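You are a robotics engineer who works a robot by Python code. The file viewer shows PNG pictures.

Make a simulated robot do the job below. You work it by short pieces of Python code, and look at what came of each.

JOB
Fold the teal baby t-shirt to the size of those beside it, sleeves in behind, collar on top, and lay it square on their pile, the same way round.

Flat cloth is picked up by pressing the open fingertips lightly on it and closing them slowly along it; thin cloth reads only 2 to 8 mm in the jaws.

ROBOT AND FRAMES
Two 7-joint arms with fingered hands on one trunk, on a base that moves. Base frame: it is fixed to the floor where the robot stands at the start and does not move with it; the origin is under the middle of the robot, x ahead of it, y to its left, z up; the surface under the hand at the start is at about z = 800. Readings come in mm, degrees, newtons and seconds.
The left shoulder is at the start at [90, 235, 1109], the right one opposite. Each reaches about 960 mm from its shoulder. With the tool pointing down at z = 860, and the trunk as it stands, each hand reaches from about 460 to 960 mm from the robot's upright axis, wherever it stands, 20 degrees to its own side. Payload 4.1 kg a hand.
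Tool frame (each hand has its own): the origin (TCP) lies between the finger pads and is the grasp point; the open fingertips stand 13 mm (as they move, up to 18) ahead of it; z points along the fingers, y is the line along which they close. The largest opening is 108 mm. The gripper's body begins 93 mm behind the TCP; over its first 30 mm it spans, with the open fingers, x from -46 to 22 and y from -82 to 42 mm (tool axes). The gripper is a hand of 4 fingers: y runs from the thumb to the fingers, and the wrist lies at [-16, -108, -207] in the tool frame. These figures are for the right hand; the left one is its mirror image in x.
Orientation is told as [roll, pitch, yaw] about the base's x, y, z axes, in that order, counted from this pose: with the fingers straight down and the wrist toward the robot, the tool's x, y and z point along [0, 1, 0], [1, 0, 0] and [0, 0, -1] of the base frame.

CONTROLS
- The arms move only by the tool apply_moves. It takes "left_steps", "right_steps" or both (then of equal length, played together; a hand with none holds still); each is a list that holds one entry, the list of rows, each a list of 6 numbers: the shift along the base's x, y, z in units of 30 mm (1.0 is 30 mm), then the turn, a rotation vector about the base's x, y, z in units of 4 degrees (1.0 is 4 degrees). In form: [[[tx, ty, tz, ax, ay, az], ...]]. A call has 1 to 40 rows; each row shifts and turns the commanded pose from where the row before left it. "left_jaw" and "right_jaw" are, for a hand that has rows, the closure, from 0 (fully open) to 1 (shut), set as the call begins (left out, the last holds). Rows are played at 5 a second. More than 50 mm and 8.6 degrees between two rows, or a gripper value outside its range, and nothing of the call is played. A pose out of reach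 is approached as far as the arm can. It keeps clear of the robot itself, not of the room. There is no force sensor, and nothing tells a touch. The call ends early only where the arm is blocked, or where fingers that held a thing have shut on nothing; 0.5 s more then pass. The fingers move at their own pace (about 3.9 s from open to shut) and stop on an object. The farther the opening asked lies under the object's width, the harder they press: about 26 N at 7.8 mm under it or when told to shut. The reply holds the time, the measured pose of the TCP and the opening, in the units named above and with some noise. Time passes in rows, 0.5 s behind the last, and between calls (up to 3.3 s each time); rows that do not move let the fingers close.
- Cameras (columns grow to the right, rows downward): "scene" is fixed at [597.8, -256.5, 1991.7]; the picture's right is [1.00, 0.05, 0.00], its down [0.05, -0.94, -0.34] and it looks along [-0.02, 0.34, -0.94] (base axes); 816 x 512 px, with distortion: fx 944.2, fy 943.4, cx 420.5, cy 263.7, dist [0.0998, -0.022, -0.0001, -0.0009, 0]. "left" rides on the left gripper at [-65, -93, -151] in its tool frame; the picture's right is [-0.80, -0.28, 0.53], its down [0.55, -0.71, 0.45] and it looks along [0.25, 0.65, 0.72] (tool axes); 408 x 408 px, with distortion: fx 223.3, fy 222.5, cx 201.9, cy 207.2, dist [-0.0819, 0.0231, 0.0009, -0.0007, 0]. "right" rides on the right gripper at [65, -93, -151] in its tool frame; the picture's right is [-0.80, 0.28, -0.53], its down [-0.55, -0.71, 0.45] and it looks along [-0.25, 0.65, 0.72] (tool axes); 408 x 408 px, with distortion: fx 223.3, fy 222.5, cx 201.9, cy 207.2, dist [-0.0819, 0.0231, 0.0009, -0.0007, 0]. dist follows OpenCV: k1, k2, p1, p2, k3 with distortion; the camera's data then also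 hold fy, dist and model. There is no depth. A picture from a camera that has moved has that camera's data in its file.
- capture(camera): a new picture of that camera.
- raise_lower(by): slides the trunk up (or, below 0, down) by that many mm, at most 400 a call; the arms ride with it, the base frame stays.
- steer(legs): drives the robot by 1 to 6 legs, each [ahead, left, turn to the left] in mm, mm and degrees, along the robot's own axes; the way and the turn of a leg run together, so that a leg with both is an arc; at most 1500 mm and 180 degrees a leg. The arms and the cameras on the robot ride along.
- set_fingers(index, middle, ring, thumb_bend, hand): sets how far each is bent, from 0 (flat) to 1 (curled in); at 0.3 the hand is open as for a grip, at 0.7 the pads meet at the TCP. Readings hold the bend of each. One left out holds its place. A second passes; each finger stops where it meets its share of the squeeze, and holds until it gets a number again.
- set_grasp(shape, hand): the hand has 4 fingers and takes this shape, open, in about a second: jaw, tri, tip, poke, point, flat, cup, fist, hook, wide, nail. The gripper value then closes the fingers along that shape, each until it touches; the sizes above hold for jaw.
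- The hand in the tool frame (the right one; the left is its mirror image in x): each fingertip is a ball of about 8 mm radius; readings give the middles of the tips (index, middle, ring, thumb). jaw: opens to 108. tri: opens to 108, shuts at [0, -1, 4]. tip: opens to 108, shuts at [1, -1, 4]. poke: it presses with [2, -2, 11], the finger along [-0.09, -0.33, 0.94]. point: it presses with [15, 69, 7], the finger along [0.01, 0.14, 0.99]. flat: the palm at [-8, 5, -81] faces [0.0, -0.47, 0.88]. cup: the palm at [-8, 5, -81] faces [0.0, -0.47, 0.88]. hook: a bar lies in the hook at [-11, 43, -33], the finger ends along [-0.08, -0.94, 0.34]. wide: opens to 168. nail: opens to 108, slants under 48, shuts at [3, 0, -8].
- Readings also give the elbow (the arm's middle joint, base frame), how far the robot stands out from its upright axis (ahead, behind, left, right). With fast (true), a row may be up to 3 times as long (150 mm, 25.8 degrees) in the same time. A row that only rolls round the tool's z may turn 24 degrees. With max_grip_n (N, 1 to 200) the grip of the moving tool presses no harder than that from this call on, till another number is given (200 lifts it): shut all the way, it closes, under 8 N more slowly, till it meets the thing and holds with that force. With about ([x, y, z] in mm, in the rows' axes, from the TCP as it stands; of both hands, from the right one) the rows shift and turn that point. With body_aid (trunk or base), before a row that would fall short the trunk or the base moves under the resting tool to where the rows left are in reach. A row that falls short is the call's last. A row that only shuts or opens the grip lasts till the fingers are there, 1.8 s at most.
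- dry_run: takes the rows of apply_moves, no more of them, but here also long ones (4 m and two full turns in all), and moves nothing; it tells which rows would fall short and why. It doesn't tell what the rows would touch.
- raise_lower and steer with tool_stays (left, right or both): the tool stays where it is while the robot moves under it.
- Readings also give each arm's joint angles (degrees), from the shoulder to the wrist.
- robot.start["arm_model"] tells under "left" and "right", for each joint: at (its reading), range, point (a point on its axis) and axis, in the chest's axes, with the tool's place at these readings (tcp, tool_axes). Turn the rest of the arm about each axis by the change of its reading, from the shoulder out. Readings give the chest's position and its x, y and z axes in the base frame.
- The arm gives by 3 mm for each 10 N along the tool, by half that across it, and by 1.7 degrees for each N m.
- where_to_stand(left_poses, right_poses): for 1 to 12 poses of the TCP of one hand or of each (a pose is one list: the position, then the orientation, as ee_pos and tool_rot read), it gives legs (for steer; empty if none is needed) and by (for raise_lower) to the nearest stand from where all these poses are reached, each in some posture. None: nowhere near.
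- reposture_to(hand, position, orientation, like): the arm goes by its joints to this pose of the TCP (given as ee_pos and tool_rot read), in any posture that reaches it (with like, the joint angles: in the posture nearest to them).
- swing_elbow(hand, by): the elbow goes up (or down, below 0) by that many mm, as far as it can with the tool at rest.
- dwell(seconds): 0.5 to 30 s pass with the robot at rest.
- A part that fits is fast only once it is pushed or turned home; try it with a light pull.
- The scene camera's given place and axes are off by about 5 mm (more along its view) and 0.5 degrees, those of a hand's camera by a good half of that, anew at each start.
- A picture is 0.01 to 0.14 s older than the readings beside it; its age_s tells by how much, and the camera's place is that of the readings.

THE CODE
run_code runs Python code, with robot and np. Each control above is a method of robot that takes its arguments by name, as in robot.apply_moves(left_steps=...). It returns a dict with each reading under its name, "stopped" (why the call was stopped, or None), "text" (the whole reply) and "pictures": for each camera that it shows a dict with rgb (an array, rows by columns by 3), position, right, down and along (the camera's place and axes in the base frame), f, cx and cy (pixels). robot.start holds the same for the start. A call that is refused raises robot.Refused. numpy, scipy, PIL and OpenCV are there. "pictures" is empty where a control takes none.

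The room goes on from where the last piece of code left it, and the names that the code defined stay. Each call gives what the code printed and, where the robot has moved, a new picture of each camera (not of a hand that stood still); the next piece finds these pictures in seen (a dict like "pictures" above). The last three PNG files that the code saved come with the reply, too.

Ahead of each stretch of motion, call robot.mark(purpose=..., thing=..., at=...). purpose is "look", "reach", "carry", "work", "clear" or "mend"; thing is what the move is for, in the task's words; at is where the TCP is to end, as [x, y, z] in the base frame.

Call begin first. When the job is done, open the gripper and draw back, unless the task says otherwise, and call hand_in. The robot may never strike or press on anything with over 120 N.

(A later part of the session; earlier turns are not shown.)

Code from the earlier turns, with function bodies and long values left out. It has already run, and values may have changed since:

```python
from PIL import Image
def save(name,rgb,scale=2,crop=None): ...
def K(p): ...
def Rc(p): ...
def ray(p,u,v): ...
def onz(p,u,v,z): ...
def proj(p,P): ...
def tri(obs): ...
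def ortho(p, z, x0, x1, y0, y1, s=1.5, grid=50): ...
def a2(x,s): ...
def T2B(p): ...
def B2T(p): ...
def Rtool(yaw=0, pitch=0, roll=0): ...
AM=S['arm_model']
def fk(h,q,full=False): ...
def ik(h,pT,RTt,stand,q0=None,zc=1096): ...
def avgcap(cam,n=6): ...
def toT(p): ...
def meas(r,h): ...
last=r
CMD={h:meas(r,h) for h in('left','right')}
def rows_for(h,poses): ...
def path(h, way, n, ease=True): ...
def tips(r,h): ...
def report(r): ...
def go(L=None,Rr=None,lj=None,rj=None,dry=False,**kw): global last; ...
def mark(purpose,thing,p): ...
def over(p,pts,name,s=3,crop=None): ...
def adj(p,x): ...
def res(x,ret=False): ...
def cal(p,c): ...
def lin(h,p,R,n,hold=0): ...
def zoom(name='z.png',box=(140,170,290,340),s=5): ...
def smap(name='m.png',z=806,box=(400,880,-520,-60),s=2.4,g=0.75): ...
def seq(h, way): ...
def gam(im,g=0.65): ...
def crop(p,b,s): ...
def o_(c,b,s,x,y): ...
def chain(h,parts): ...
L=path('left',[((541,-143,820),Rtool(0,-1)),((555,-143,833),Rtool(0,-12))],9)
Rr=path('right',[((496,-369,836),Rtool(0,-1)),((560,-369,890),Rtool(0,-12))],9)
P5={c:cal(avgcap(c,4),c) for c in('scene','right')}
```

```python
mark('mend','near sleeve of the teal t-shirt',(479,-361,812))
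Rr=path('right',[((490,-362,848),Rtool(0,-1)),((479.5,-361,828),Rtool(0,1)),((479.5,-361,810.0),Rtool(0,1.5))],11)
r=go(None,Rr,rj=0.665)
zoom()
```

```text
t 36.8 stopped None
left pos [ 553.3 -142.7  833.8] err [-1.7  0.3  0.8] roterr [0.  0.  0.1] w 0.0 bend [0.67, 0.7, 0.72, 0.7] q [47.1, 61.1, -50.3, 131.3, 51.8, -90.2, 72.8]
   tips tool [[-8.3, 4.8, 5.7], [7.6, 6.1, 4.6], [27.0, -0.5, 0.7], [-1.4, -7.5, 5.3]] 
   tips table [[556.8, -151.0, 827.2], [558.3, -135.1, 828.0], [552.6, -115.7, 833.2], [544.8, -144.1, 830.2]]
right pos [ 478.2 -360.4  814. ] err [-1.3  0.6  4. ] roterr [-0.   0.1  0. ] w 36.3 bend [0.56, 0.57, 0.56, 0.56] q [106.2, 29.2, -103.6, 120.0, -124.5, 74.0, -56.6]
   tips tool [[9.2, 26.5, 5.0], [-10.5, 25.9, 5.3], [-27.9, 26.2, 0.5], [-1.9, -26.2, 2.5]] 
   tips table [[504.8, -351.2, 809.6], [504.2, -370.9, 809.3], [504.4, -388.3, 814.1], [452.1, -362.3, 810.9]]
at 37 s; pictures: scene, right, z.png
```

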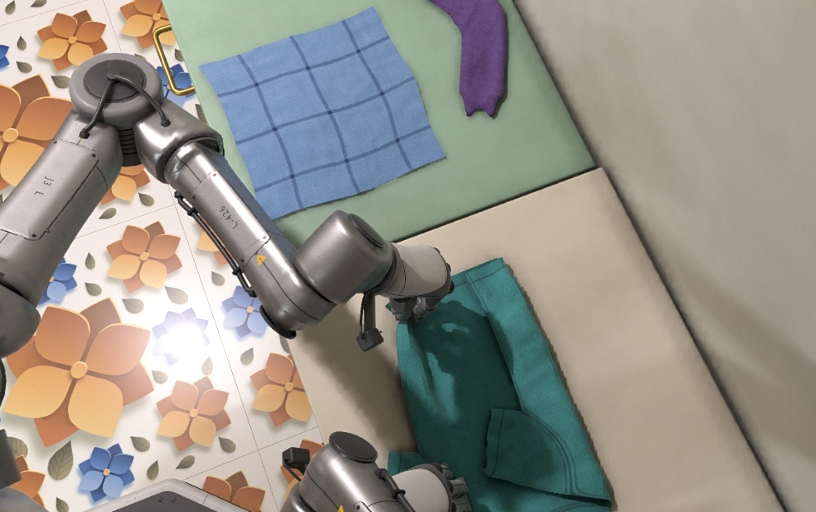

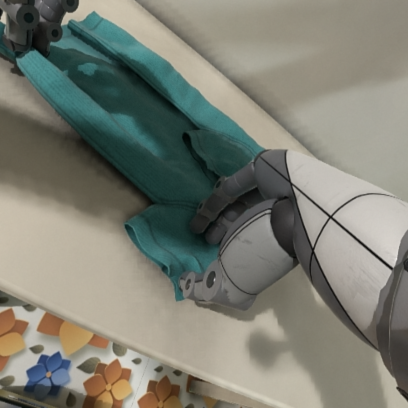

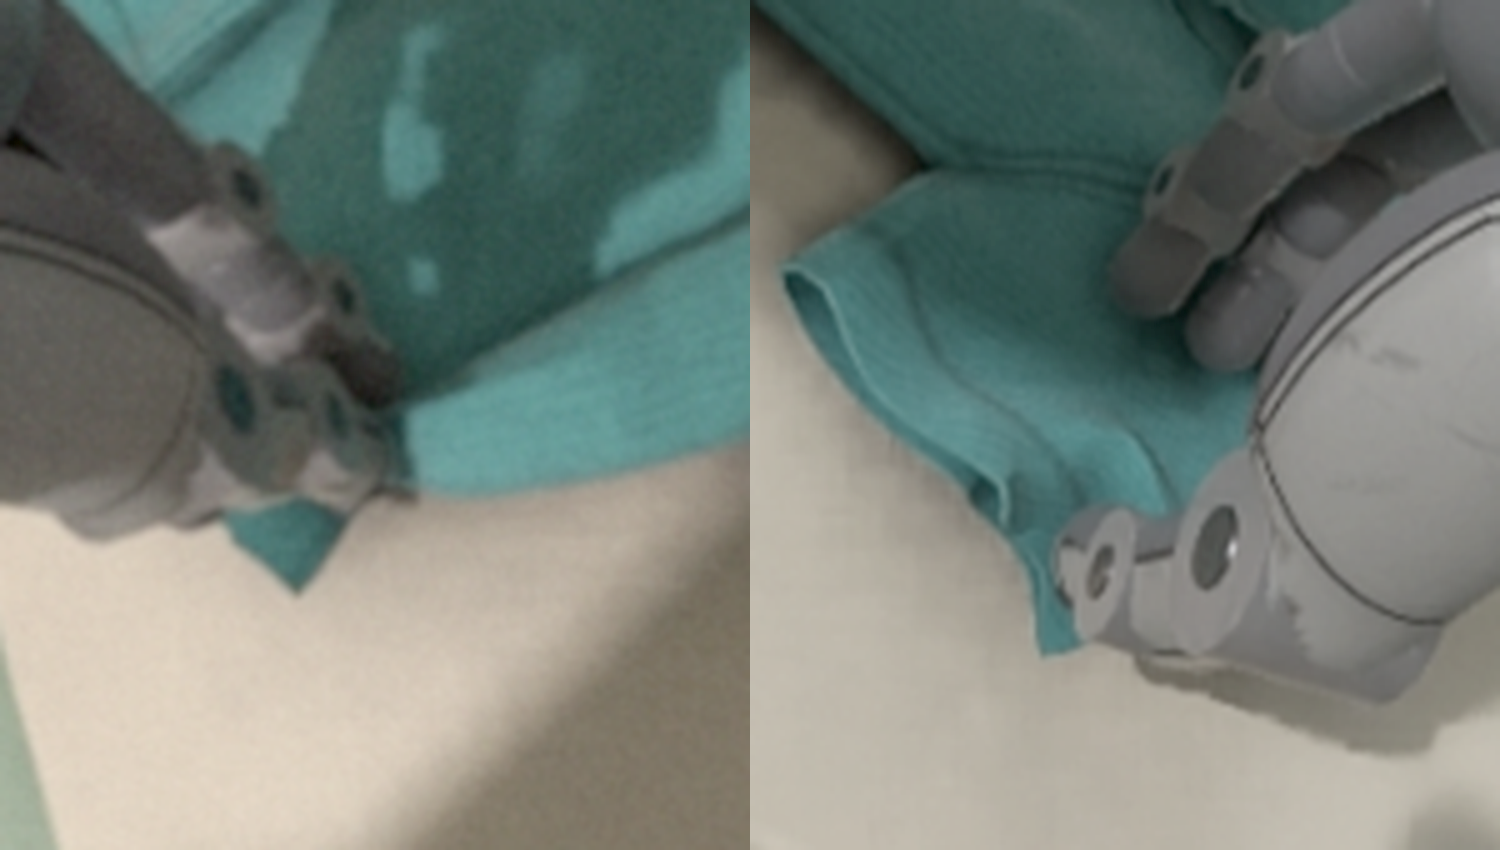

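```python
mark('work','pinch the near sleeve of the teal t-shirt',(498,-361,812))
Rr=lin('right',(498,-361,810.3),Rtool(0,3),7,3)
r=go(None,Rr,rj=1)
zoom('a.png')
mark('work','fold the near side and sleeve of the teal t-shirt in',(556,-361,872))
Rr=path('right',[((510,-361,832),Rtool(0,0)),((556,-361,872),Rtool(0,-12))],9)
r=go(None,Rr)
zoom(box=(110,100,408,380),s=3)
```

```text
t 39.4 stopped None
left pos [ 553.4 -142.6  833.9] err [-1.6  0.4  0.9] roterr [0.  0.  0.1] w 0.0 bend [0.67, 0.7, 0.72, 0.7] q [47.2, 61.1, -50.2, 131.3, 51.9, -90.2, 72.8]
   tips tool [[-8.3, 4.8, 5.7], [7.6, 6.1, 4.6], [27.0, -0.5, 0.7], [-1.4, -7.5, 5.3]] 
   tips table [[557.0, -150.9, 827.3], [558.4, -135.0, 828.1], [552.7, -115.6, 833.3], [545.0, -144.0, 830.3]]
right pos [ 496.5 -360.4  813.2] err [-1.5  0.6  2.9] roterr [0.1 0.3 0.1] w 0.0 bend [0.71, 0.72, 0.72, 0.63] q [105.9, 29.6, -104.2, 118.1, -125.8, 73.0, -57.9]
   tips tool [[8.5, 0.2, 3.3], [-13.3, -3.6, 4.1], [-28.4, 0.6, -1.0], [-0.2, -14.0, 1.8]] 
   tips table [[496.9, -351.9, 809.9], [493.1, -373.7, 808.9], [497.1, -388.8, 814.2], [482.6, -360.6, 810.7]]
t 41.7 stopped None
left pos [ 553.7 -142.6  833.6] err [-1.3  0.4  0.6] roterr [0.  0.  0.1] w 0.0 bend [0.67, 0.7, 0.72, 0.7] q [47.0, 61.1, -50.3, 131.4, 51.7, -90.1, 72.9]
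   tips tool [[-8.3, 4.8, 5.7], [7.6, 6.1, 4.6], [27.0, -0.5, 0.7], [-1.4, -7.5, 5.3]] 
   tips table [[557.2, -150.9, 827.0], [558.7, -135.0, 827.8], [553.0, -115.6, 833.0], [545.2, -144.0, 830.0]]
right pos [ 554.9 -360.2  872.7] err [-1.1  0.8  0.7] roterr [ 0.1 -0.1 -0. ] w 0.0 bend [0.71, 0.72, 0.72, 0.65] q [107.3, 37.6, -101.3, 99.9, -98.6, 61.9, -91.8]
   tips tool [[8.8, 1.2, 4.5], [-13.3, -3.6, 4.1], [-28.4, 0.6, -1.0], [0.5, -12.9, 2.1]] 
   tips table [[555.1, -351.4, 868.1], [550.5, -373.5, 869.4], [555.7, -388.6, 873.5], [541.8, -359.7, 873.3]]
at 42 s; pictures: scene, right, a.png, z.png
```

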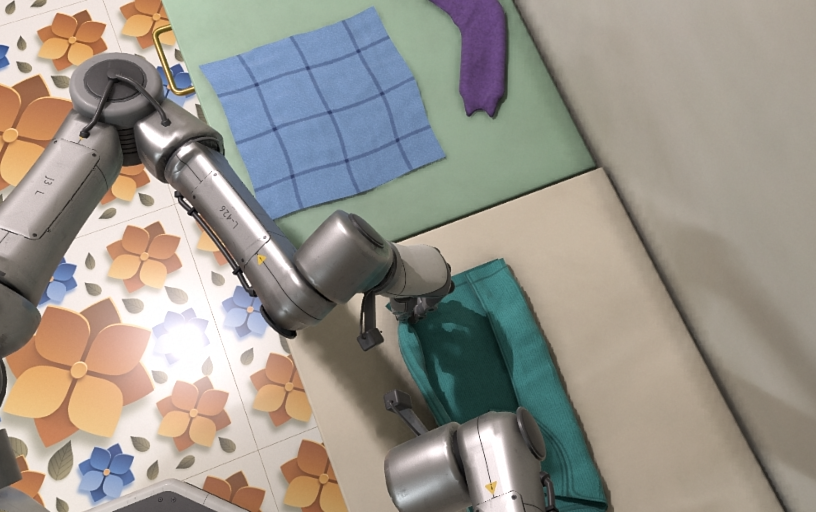

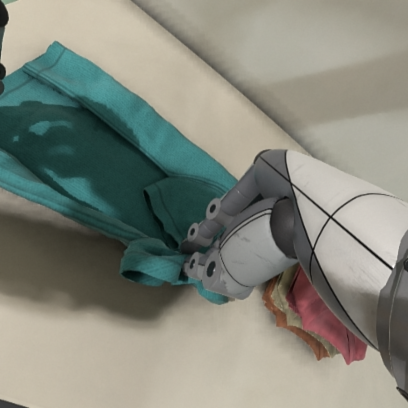

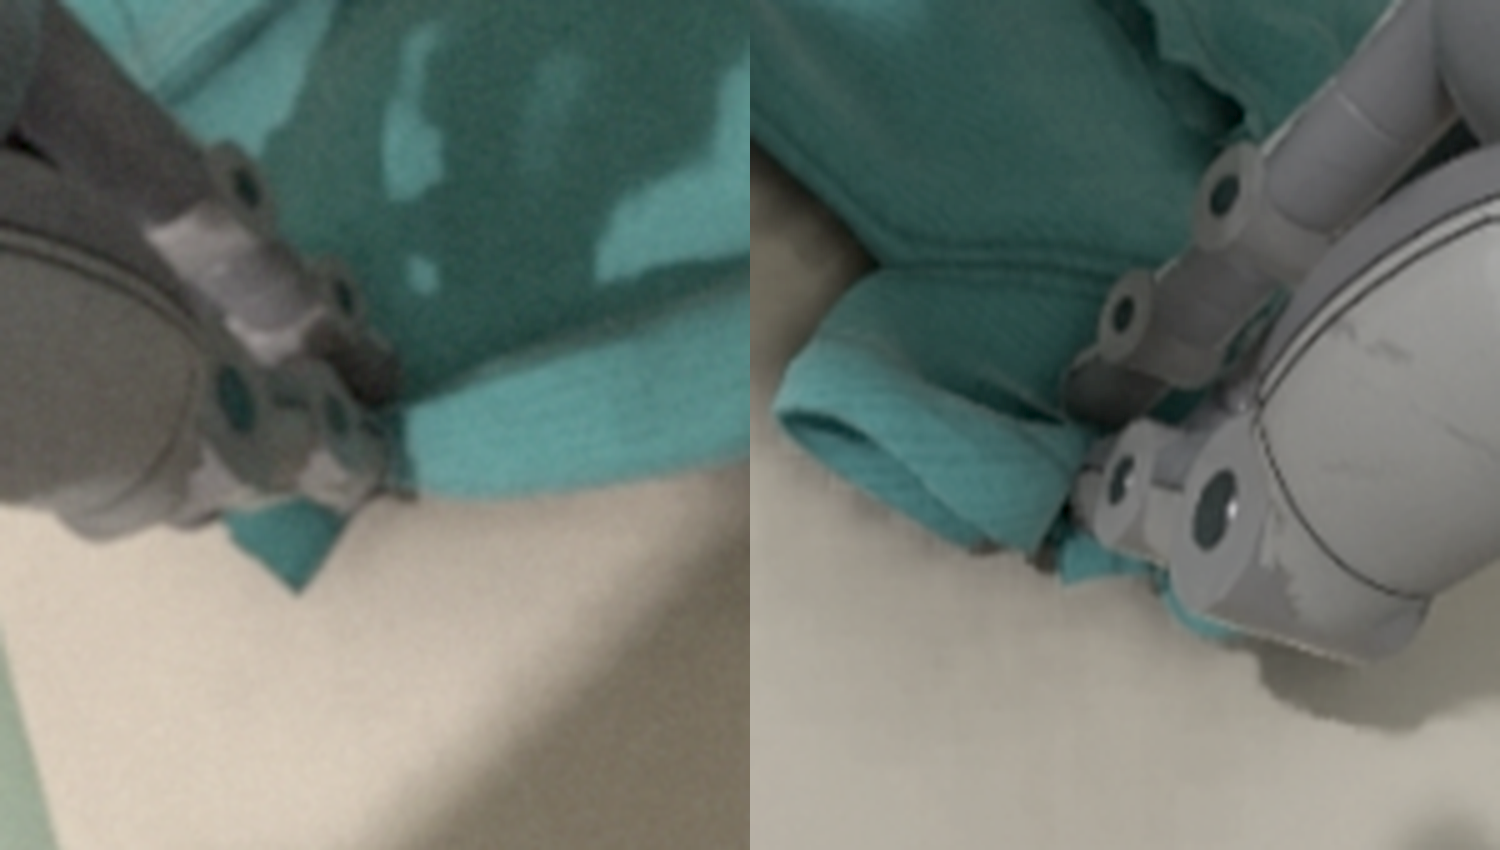

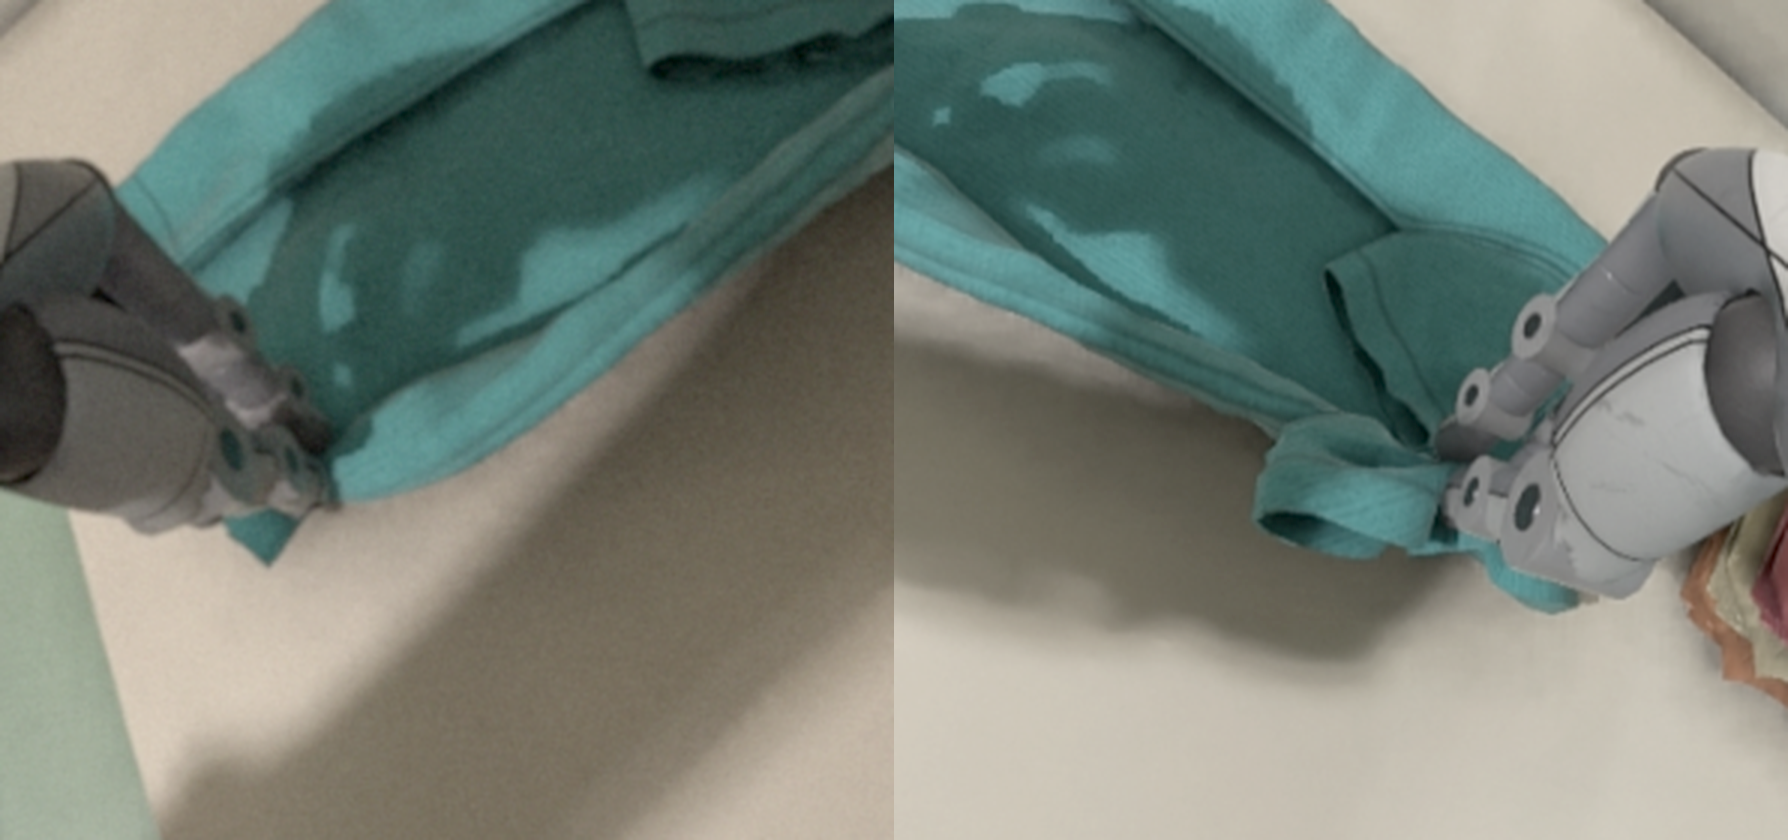

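```python
p=smap()
```

```text
scene [0. 0. 0.]
at 42 s; pictures: m.png
```

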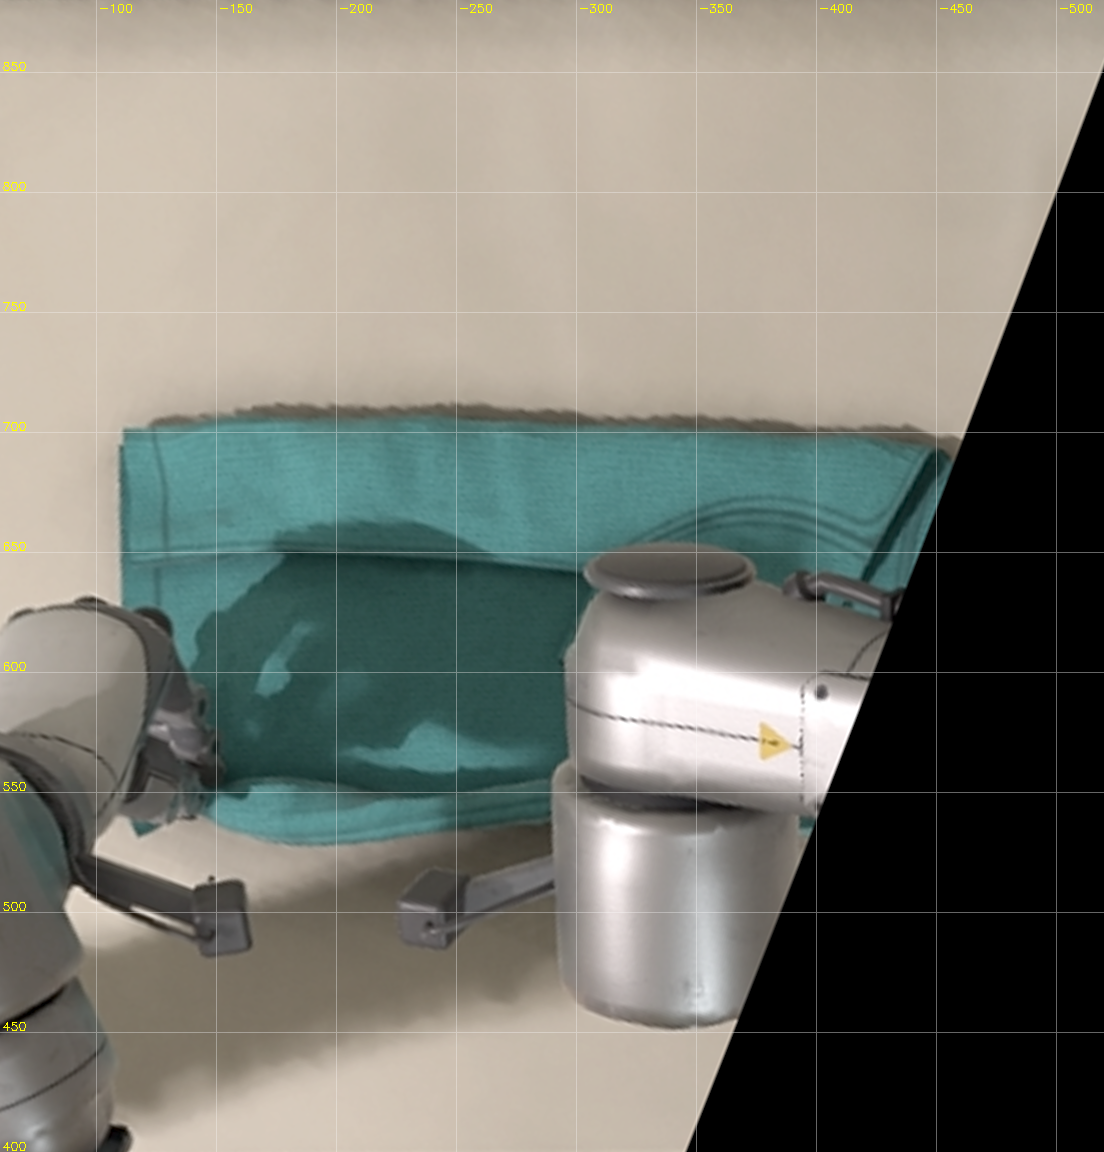

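```python
mark('work','fold the near side and sleeve of the teal t-shirt in',(617,-362,832))
L=path('left',[((568,-143,832),Rtool(0,-22)),((581,-143,823),Rtool(0,-33))],10)
Rr=path('right',[((590,-361,858),Rtool(0,-22)),((617,-362,832),Rtool(0,-33))],10)
go(L,Rr,dry=True)
r=go(L,Rr)
p=smap()
zoom(box=(110,100,408,380),s=3)
```

```text
every row is in reach
left fingertips at the last pose, as now bent (base frame): [[591.0, 106.0, 817.0], [585.0, 122.0, 816.0], [575.0, 138.0, 824.0], [579.0, 109.0, 823.0]]
right fingertips at the last pose, as now bent (base frame): [[706.0, -62.0, 828.0], [712.0, -83.0, 831.0], [723.0, -95.0, 833.0], [700.0, -75.0, 837.0]]
t 44.2 stopped None
left pos [ 579.8 -142.1  823.8] err [-1.2  0.9  0.8] roterr [-0.1 -0.1  0.1] w 0.0 bend [0.67, 0.7, 0.72, 0.7] q [55.5, 54.4, -50.6, 111.2, 73.7, -96.7, 62.2]
   tips tool [[-8.9, 5.8, 5.2], [7.6, 6.1, 4.6], [27.0, -0.5, 0.7], [-1.5, -6.0, 5.2]] 
   tips table [[581.8, -151.0, 816.3], [582.4, -134.5, 816.6], [578.9, -115.1, 823.4], [571.9, -143.6, 822.7]]
right pos [ 616.  -361.2  831.7] err [-1.   0.8 -0.3] roterr [ 0.  -0.3  0.2] w 0.0 bend [0.71, 0.72, 0.72, 0.65] q [94.9, 30.8, -97.4, 68.5, -76.7, 69.3, -126.7]
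   tips tool [[8.8, 1.2, 4.5], [-13.3, -3.6, 4.1], [-28.4, 0.6, -1.0], [0.5, -12.9, 2.1]] 
   tips table [[614.6, -352.4, 827.3], [610.8, -374.5, 830.2], [617.1, -389.6, 832.2], [604.0, -360.7, 836.9]]
scene [0. 0. 0.]
at 44 s; pictures: scene, right, left, m.png, z.png
```

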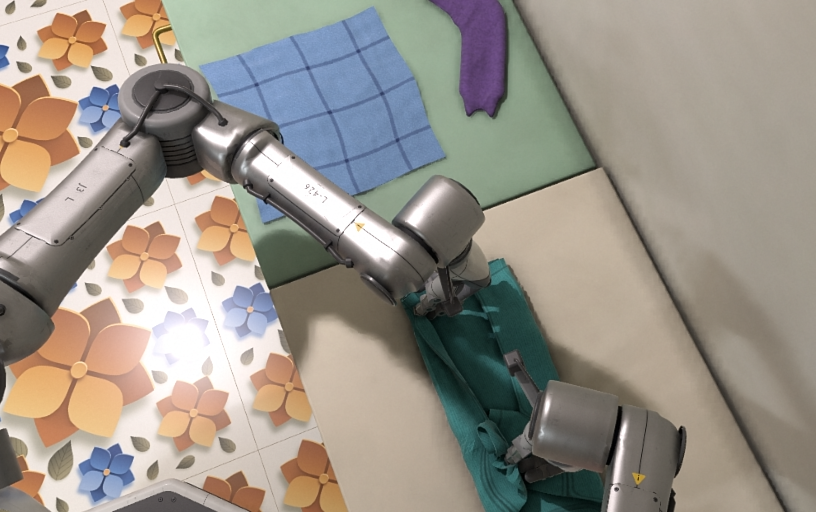

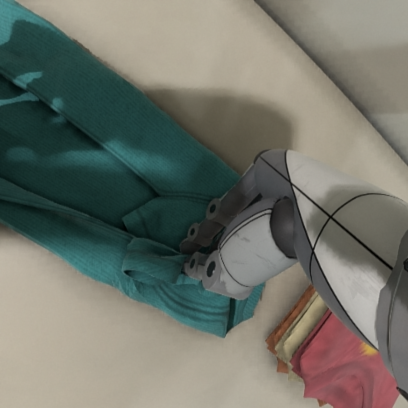

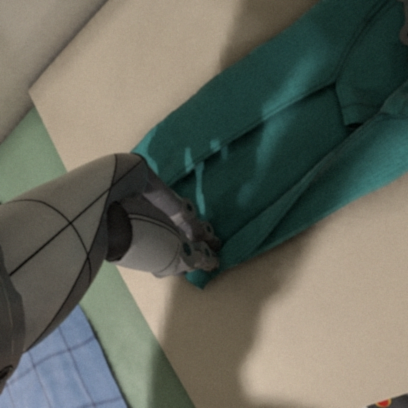

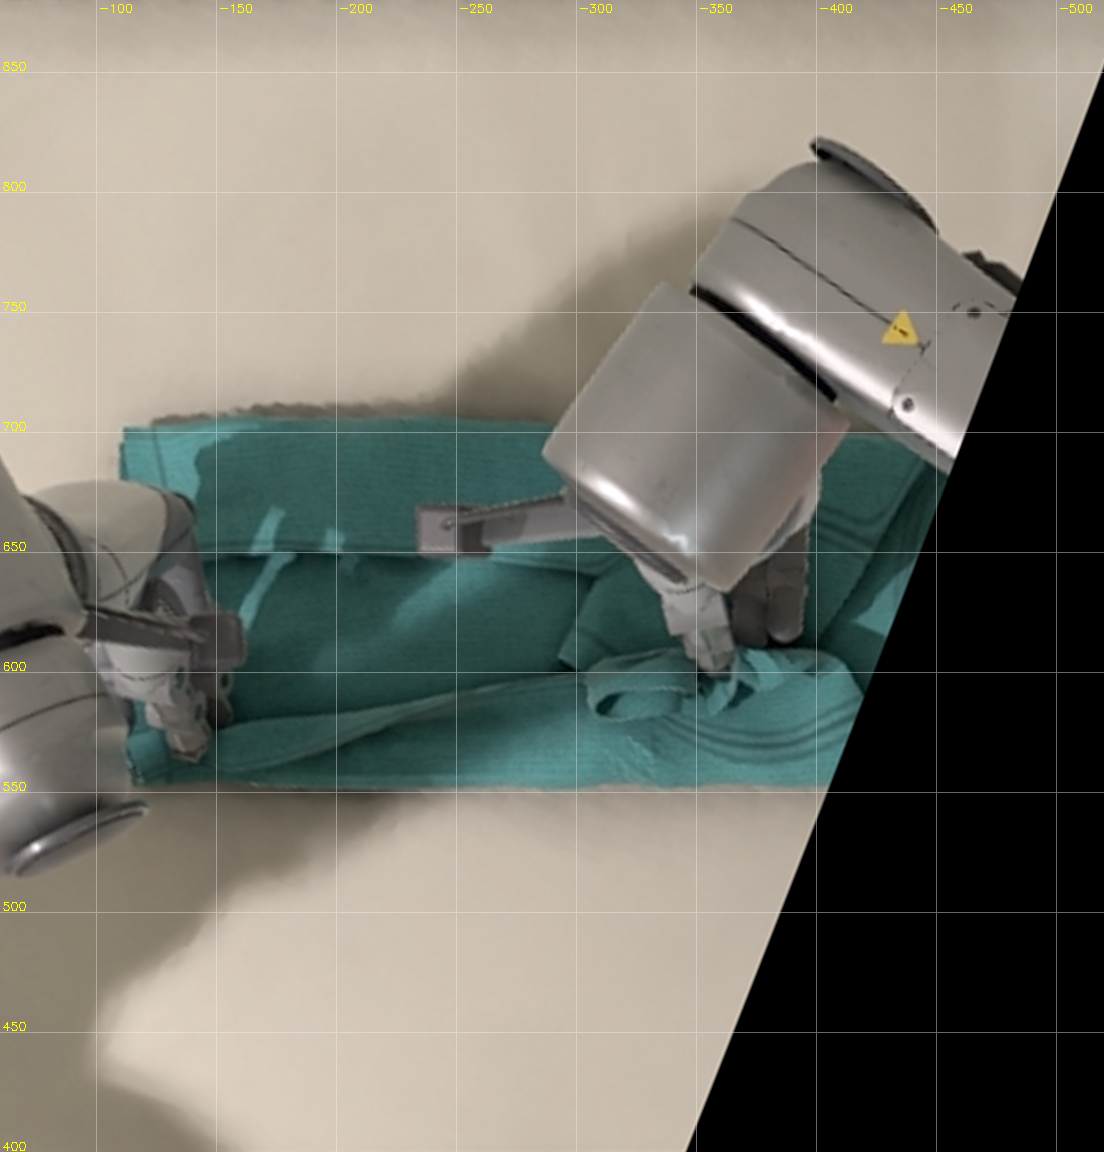

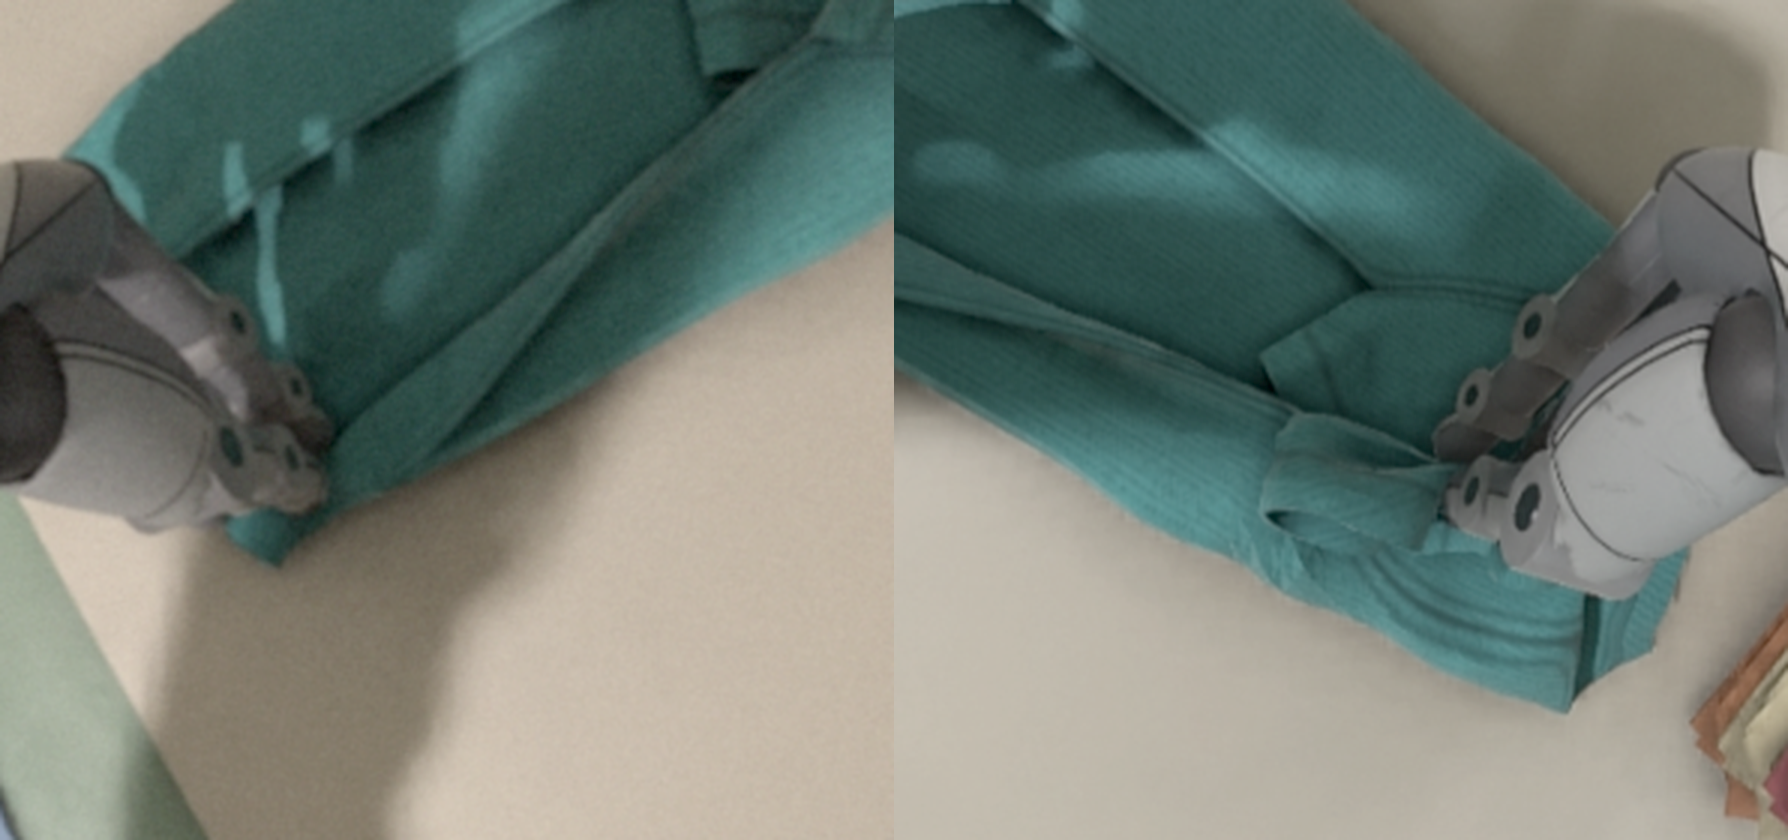

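```python
def tcp_from(tip,which,w,R):
    off=np.array([0,(w/2+7.5)*(1 if which=='f' else -1),4 if which=='f' else 3])
    return np.array(tip,float)-R@off
mark('work','fold the near side and sleeve of the teal t-shirt in',(623,-362,832))
r=go(path('left',[((595,-143,823),Rtool(0,-33))],3),path('right',[((623,-362,832),Rtool(0,-33))],3))
mark('work','let go and smooth the near flap of the teal t-shirt',(725,-350,850))
def rel(v0,v1,f0,f1,th,thend,endp):
    out=[]
    for i in range(1,8):
        s=i/7; R=Rtool(0,-33+26*s**1.5); w=-5+45*s
        out.append((tcp_from((f0[0]+(f1[0]-f0[0])*s,v0+(v1-v0)*s*s,f0[1]+(f1[1]-f0[1])*s),'f',w,R),R))
    return out,[([(tcp_from((th[0],v1,th[1]),'t',40,Rtool(0,12)),Rtool(0,12))],4,False),([(tcp_from((thend[0],v1,thend[1]),'t',40,Rtool(0,12)),Rtool(0,12)),(endp,Rtool(0,8))],15,True)]
plans={}
for h,a in {'left':(-143,-141,(597,816.5),(621,821),(563,821),(632,819.5),(690,-141,862)),'right':(-362,-347,(623,827),(638,826),(580,824),(688,823),(735,-352,862))}.items():
    o,parts=rel(*a); keep=CMD[h]; CMD[h]=o[-1]; plans[h]=o+chain(h,parts); CMD[h]=keep
    print(np.array([p for p,R in plans[h]]).round(0).tolist())
go(plans['left'],plans['right'],dry=True)
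```

```text
t 45.3 stopped None
left pos [ 592.9 -142.4  823.7] err [-2.1  0.6  0.7] roterr [-0.1 -0.2  0.1] w 0.0 bend [0.67, 0.7, 0.72, 0.7] q [56.5, 53.2, -50.9, 108.3, 73.5, -96.5, 60.6]
   tips tool [[-8.9, 5.8, 5.2], [7.6, 6.1, 4.6], [27.0, -0.5, 0.7], [-1.5, -6.0, 5.2]] 
   tips table [[595.0, -151.4, 816.2], [595.6, -134.9, 816.5], [592.1, -115.4, 823.3], [585.1, -144.0, 822.6]]
right pos [ 622.  -361.2  832.1] err [-1.   0.8  0.1] roterr [ 0.  -0.4  0.2] w 0.0 bend [0.71, 0.72, 0.72, 0.65] q [94.7, 30.4, -97.2, 67.0, -76.5, 69.6, -127.8]
   tips tool [[8.8, 1.2, 4.5], [-13.3, -3.6, 4.1], [-28.4, 0.6, -1.0], [0.5, -12.9, 2.1]] 
   tips table [[620.6, -352.4, 827.7], [616.9, -374.6, 830.6], [623.2, -389.6, 832.6], [610.0, -360.8, 837.3]]
[[596.0, -143.0, 825.0], [596.0, -143.0, 827.0], [596.0, -143.0, 828.0], [596.0, -142.0, 829.0], [595.0, -142.0, 830.0], [595.0, -142.0, 829.0], [594.0, -141.0, 828.0], [593.0, -141.0, 829.0], [592.0, -141.0, 829.0], [591.0, -141.0, 829.0], [589.0, -141.0, 830.0], [594.0, -141.0, 829.0], [600.0, -141.0, 829.0], [607.0, -141.0, 829.0], [616.0, -141.0, 829.0], [626.0, -141.0, 828.0], [635.0, -141.0, 828.0], [644.0, -141.0, 828.0], [653.0, -141.0, 828.0], [661.0, -141.0, 829.0], [669.0, -141.0, 832.0], [675.0, -141.0, 838.0], [680.0, -141.0, 846.0], [685.0, -141.0, 853.0], [688.0, -141.0, 858.0], [690.0, -141.0, 862.0]]
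[[620.0, -362.0, 835.0], [619.0, -361.0, 836.0], [618.0, -359.0, 837.0], [616.0, -357.0, 837.0], [615.0, -354.0, 836.0], [613.0, -351.0, 835.0], [611.0, -347.0, 833.0], [610.0, -347.0, 833.0], [609.0, -347.0, 833.0], [608.0, -347.0, 833.0], [606.0, -347.0, 833.0], [612.0, -347.0, 833.0], [621.0, -347.0, 832.0], [632.0, -347.0, 832.0], [643.0, -347.0, 832.0], [656.0, -347.0, 832.0], [668.0, -347.0, 832.0], [681.0, -347.0, 832.0], [692.0, -347.0, 832.0], [702.0, -347.0, 832.0], [711.0, -347.0, 832.0], [719.0, -347.0, 833.0], [725.0, -348.0, 841.0], [730.0, -350.0, 850.0], [733.0, -351.0, 857.0], [735.0, -352.0, 862.0]]
every row is in reach
left fingertips at the last pose, as now bent (base frame): [[694.0, 156.0, 859.0], [687.0, 172.0, 859.0], [673.0, 186.0, 863.0], [680.0, 158.0, 857.0]]
right fingertips at the last pose, as now bent (base frame): [[811.0, -2.0, 858.0], [817.0, -24.0, 858.0], [825.0, -37.0, 863.0], [802.0, -16.0, 858.0]]
at 45 s; pictures: scene, right, left
```

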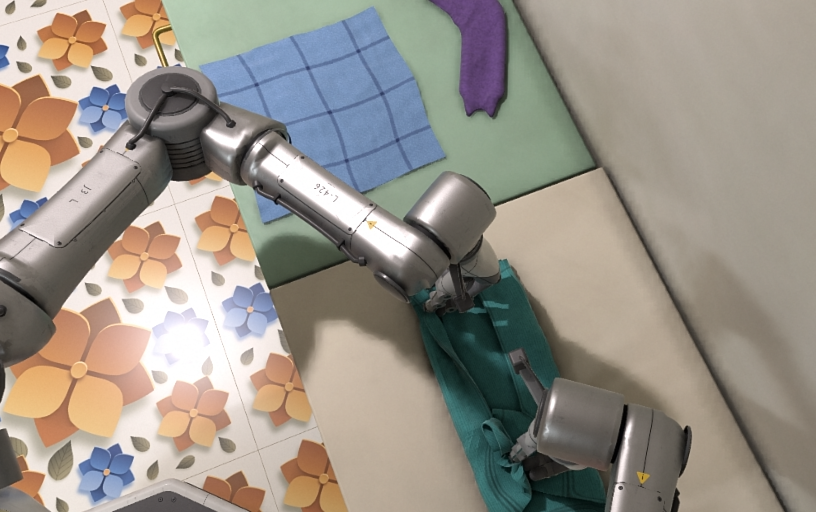

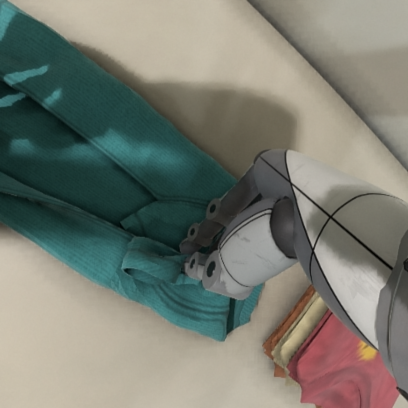

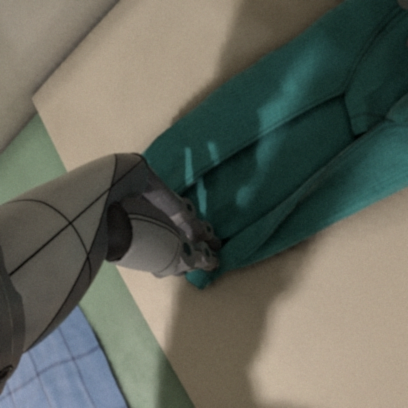

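```python
r=go(plans['left'][:11],plans['right'][:11],lj=0.63,rj=0.63)
p=smap()
zoom(box=(110,150,330,380),s=4)
```

```text
t 48.0 stopped None
left pos [ 587.6 -139.9  830.4] err [-1.7  1.1  0.7] roterr [-0.  -0.  -0.1] w 40.6 bend [0.55, 0.55, 0.55, 0.55] q [37.4, 60.6, -53.8, 133.8, 17.1, -80.4, 76.8]
   tips tool [[-8.8, 27.6, 4.2], [9.8, 27.8, 4.7], [27.3, 28.5, 0.5], [2.4, -27.4, 2.8]] 
   tips table [[615.5, -148.7, 832.0], [615.8, -130.1, 831.6], [615.6, -112.6, 835.8], [561.4, -137.4, 822.0]]
right pos [ 605.1 -346.1  833.3] err [-1.2  0.9  0.6] roterr [-0.1 -0.1 -0. ] w 40.2 bend [0.55, 0.55, 0.55, 0.55] q [108.8, 28.0, -108.4, 104.8, -130.3, 66.5, -62.5]
   tips tool [[8.7, 28.4, 4.0], [-9.5, 28.4, 3.7], [-28.3, 28.3, 0.3], [-1.8, -28.6, 2.6]] 
   tips table [[633.7, -337.4, 835.3], [633.7, -355.6, 835.7], [632.8, -374.4, 839.0], [577.7, -347.9, 824.8]]
scene [0. 0. 0.]
at 48 s; pictures: scene, right, left, m.png, z.png
```

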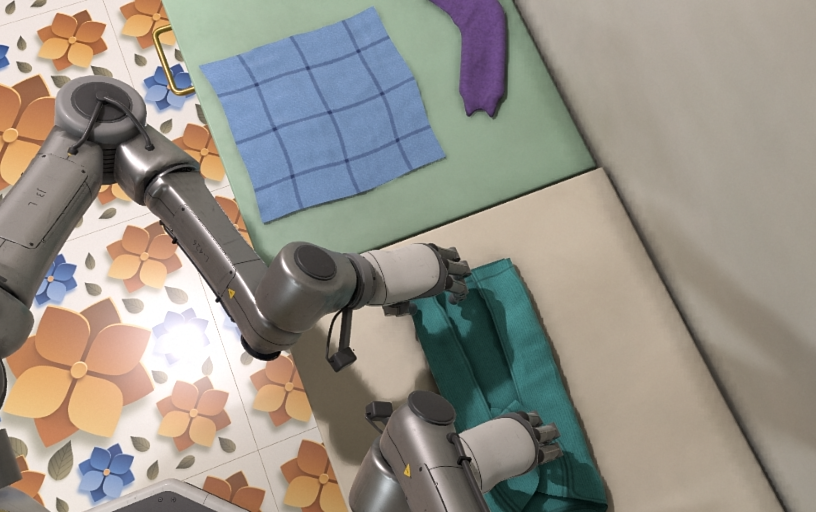

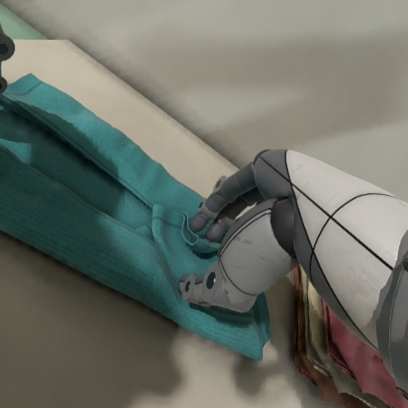

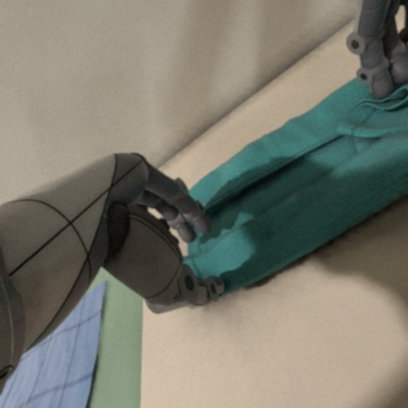

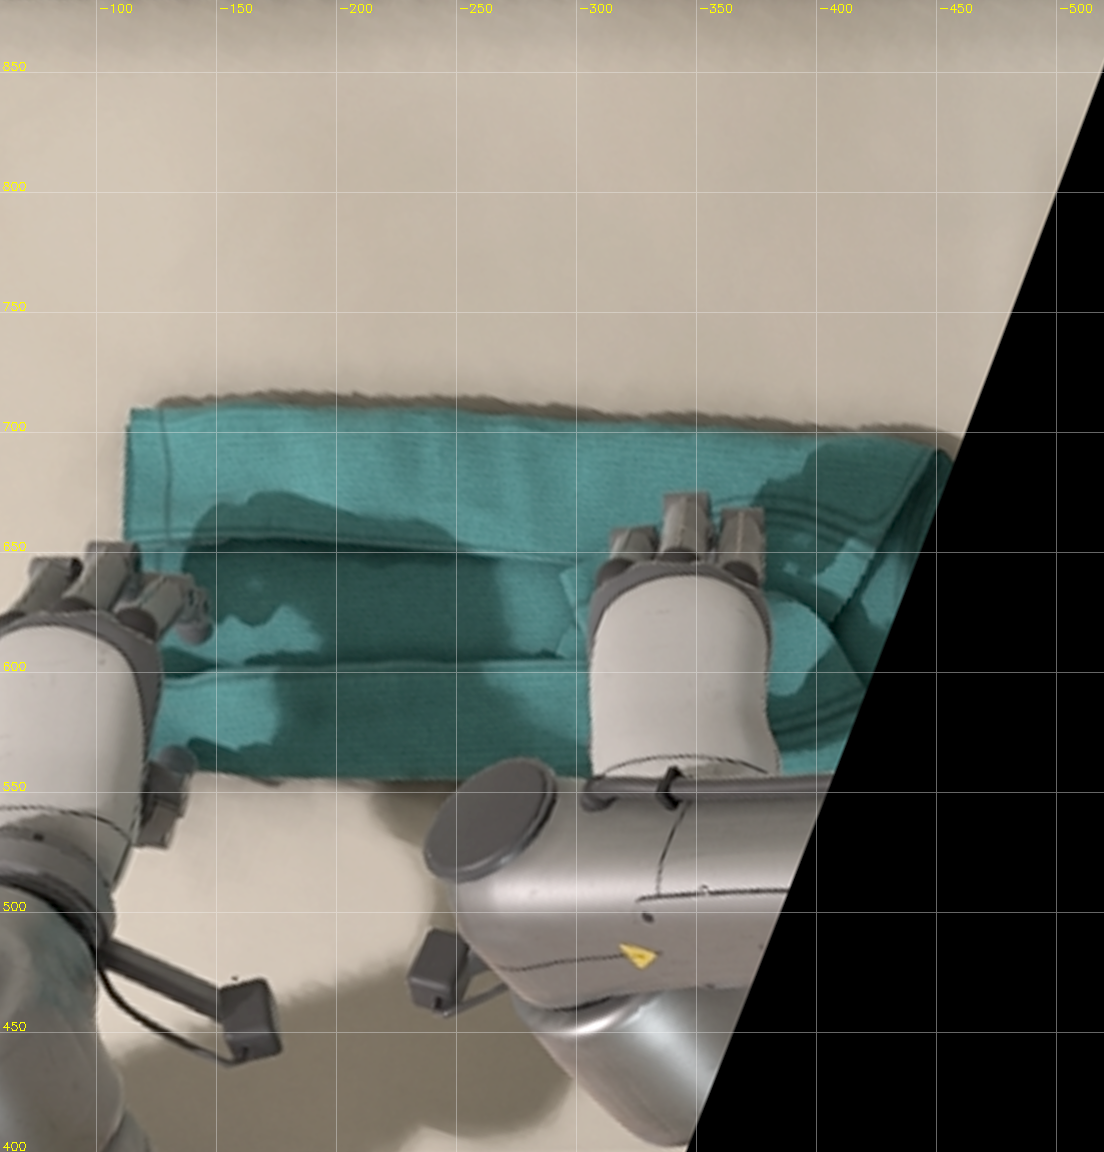

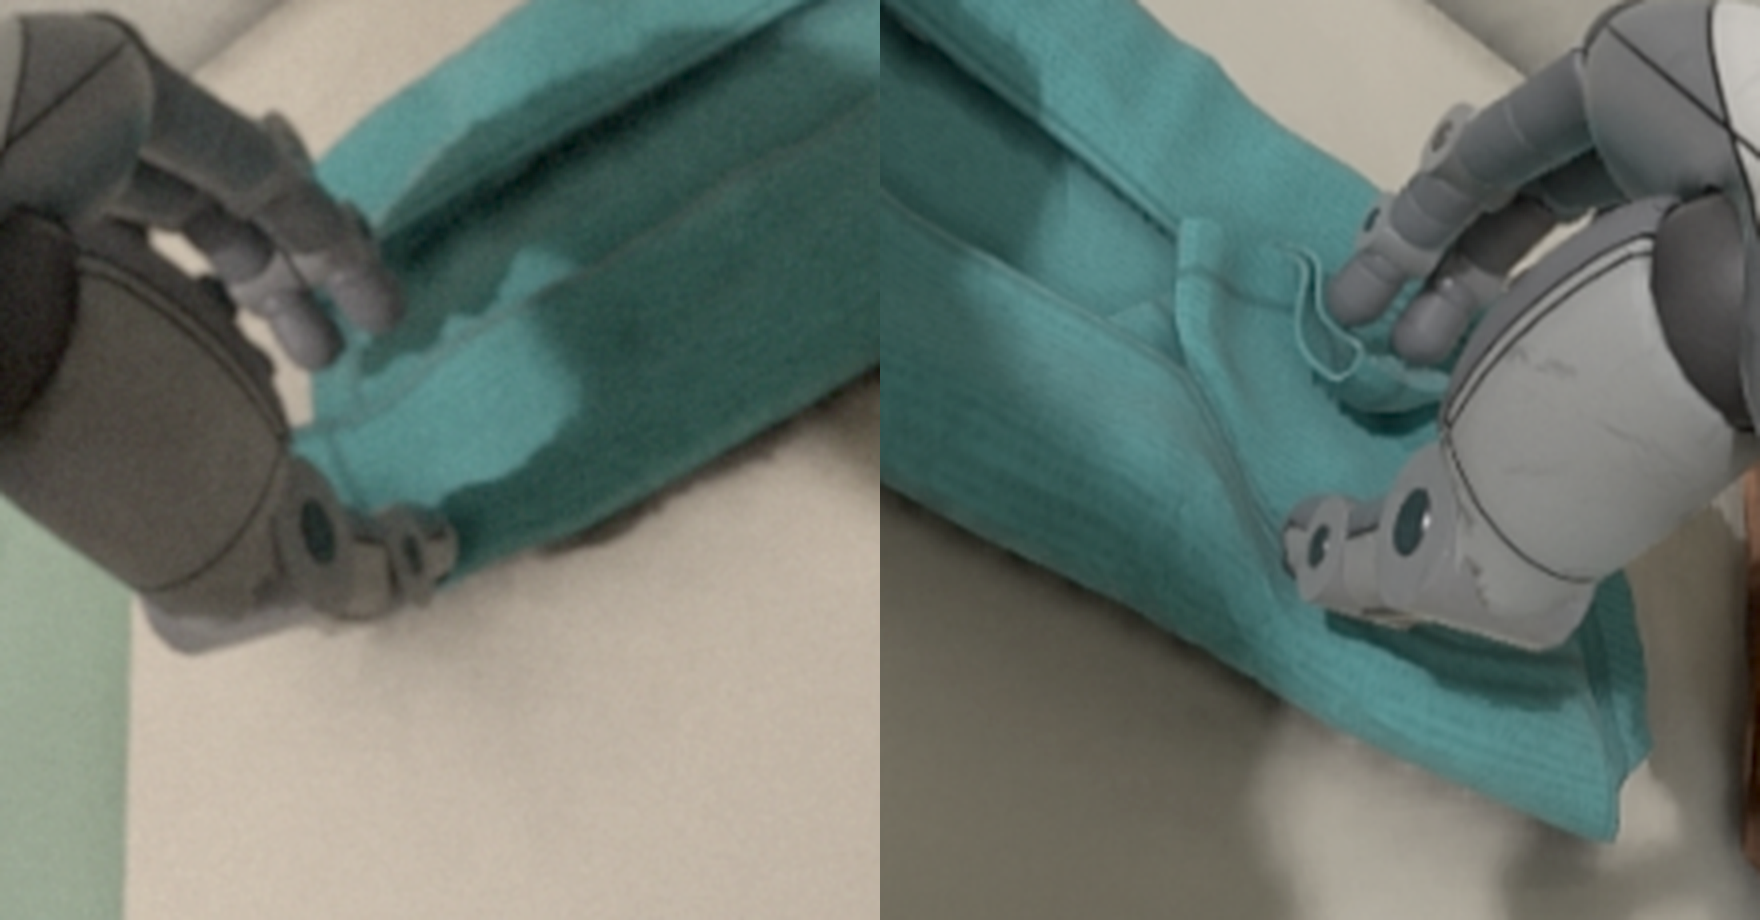

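```python
def stand(r):
    x,y,hd=r['robot x, y, heading']; return B2T([x,y,0])[:2], r['chest position'][2]
st,zc=stand(last); print(st,zc)
def track(h,poses,q0,st=st,zc=zc):
    q=np.array(q0,float)
    for p,R in poses:
        q,e=ik(h,p,R,st,q,zc); P,RR,pts=fk(h,q,True)
        print(h,np.round(p),q.round(),round(e,1),'elbow',(pts[3]+[st[0]+4,st[1],zc]).round())
track('right',[((700,-350,840),Rtool(0,12)),((660,-300,890),Rtool(30,5)),((610,-200,880),Rtool(60,0)),((585,-135,815),Rtool(87,0)),((585,-285,960),Rtool(87,10)),((580,-420,835),Rtool(87,20))],last['right_joint angles'])
track('left',[((620,-140,870),Rtool(-30,5)),((660,-135,870),Rtool(-60,0)),((685,-135,815),Rtool(-93,0)),((680,-285,960),Rtool(-93,-10)),((675,-420,835),Rtool(-93,-20))],last['left_joint angles'])
```

```text
[  -5.23569888 -364.41075376] 1095.2
right [ 700 -350  840] [ 105.   28. -109.   86. -125.   55.  -78.] 0.0 elbow [ 455. -611. 1224.]
right [ 660 -300  890] [ 105.   35. -103.   86. -105.   37. -122.] 0.0 elbow [ 448. -651. 1237.]
right [ 610 -200  880] [  91.   25.  -83.   75.  -90.   45. -170.] 2.4 elbow [ 469. -615. 1138.]
right [ 585 -135  815] [ 101.   16. -103.   79.  -90.   22. -170.] 84.6 elbow [ 463. -543. 1172.]
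right [ 585 -285  960] [ 106.   45. -101.  104.  -90.   17. -170.] 99.9 elbow [ 426. -710. 1257.]
right [ 580 -420  835] [ 112.   40. -139.   89. -133.  -41. -129.] 0.0 elbow [ 428. -687. 1270.]
left [ 620 -140  870] [ 47.  67. -49. 124.  54. -59.  39.] 0.0 elbow [ 288.  187. 1025.]
left [ 660 -135  870] [ 53.  59. -43. 104.  86. -66. -12.] 0.0 elbow [ 334.  151. 1023.]
left [ 685 -135  815] [ 57.  47. -41.  79. 100. -82. -58.] 0.0 elbow [383.  86. 998.]
left [ 680 -285  960] [ 76.  37. -46.  83.  96. -89. -34.] 0.0 elbow [ 447.   -4. 1082.]
left [ 675 -420  835] [ 77.  17. -60.  70.  83. -83. -29.] 0.0 elbow [ 463. -135. 1040.]
at 48 s; pictures: none, as the robot has not moved
```

```python
rng=np.random.default_rng(0)
def scan(h,p,R,n=60,st=st,zc=zc):
    lo,hi=np.array(AM[h]['range']).T; out=[]
    for i in range(n):
        q0=rng.uniform(lo+10,hi-10); q0[:4]=[rng.uniform(40,130),rng.uniform(0,70),rng.uniform(-140,-20),90]
        q,e=ik(h,p,R,st,q0,zc)
        if e<1: out.append(np.r_[q,fk(h,q,True)[2][3][2]+zc])
    out=sorted(out,key=lambda q:(q[5]>0,q[7]))
    for q in out[::max(1,len(out)//16)]: print(q.round())
scan('right',(585,-135,815),Rtool(87,0),50)
for yaw in(60,70,87):
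    Rr=path('right',[((705,-347,832),Rtool(0,12)),((690,-320,880),Rtool(15,8)),((610,-200,880),Rtool(yaw*0.8,0)),((585,-135,840),Rtool(yaw,0))],30)
    print(yaw); go(None,Rr,dry=True)
```

```text
[ 53. -16. -24.  76.  38. -92. -29. 883.]
[ 64.   3. -50.  80.  63. -73. -12. 939.]
[  79.   13.  -73.   82.   81.  -52.   -5. 1036.]
[  82.   14.  -76.   82.   84.  -49.   -4. 1054.]
[  83.   14.  -78.   82.   85.  -48.   -4. 1060.]
[  84.   14.  -79.   82.   87.  -46.   -4. 1067.]
[  85.   14.  -80.   82.   88.  -45.   -4. 1073.]
[  91.   15.  -88.   82.   95.  -38.   -4. 1112.]
[  94.   15.  -92.   82.  100.  -34.   -5. 1130.]
[ 102.   13. -103.   81.  116.  -25.  -12. 1177.]
[ 110.    9. -111.   77.  141.  -21.  -28. 1212.]
[ 124.   -8. -145.   59. -134.  -36.  -84. 1238.]
[ 73.   8. -59.  57. -95.  61. 146. 998.]
[  77.   10.  -68.   57.  -85.   55.  146. 1023.]
[  94.   13. -103.   61.  -43.   34.  135. 1123.]
[  96.   13. -107.   62.  -37.   32.  132. 1133.]
[  98.   13. -111.   63.  -30.   30.  129. 1145.]
[ 101.   12. -117.   65.  -18.   27.  122. 1162.]
[ 114.    7. -136.   77.   37.   21.   82. 1223.]
[ 117.    4. -140.   79.   52.   22.   71. 1237.]
[ 121.   -0. -145.   80.   67.   26.   63. 1247.]
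60
every row is in reach
right fingertips at the last pose, as now bent (base frame): [[580.0, 152.0, 835.0], [598.0, 150.0, 836.0], [617.0, 148.0, 840.0], [586.0, 95.0, 837.0]]
70
right hand would fall short: row 26, 27, 28, 29, 30 (row 26: joint 7 at its end (1 is at the shoulder); short by 9.0 mm and 1.0 degrees; another posture of the arm reaches the last pose; with body_aid the robot looks for a place from which the rows are in reach)
right fingertips at the last pose, as now bent (base frame): [[575.0, 150.0, 835.0], [593.0, 151.0, 836.0], [612.0, 153.0, 840.0], [591.0, 95.0, 837.0]]
87
right hand would fall short: row 21, 22, 23, 24, 25, 26, 27, 28, 29, 30 (row 21: joint 7 at its end (1 is at the shoulder); short by 13.0 mm and 5.0 degrees; another posture of the arm reaches the last pose; with body_aid the robot looks for a place from which the rows are in reach)
right fingertips at the last pose, as now bent (base frame): [[568.0, 145.0, 835.0], [584.0, 152.0, 836.0], [602.0, 159.0, 840.0], [599.0, 98.0, 837.0]]
at 48 s; pictures: scene
```

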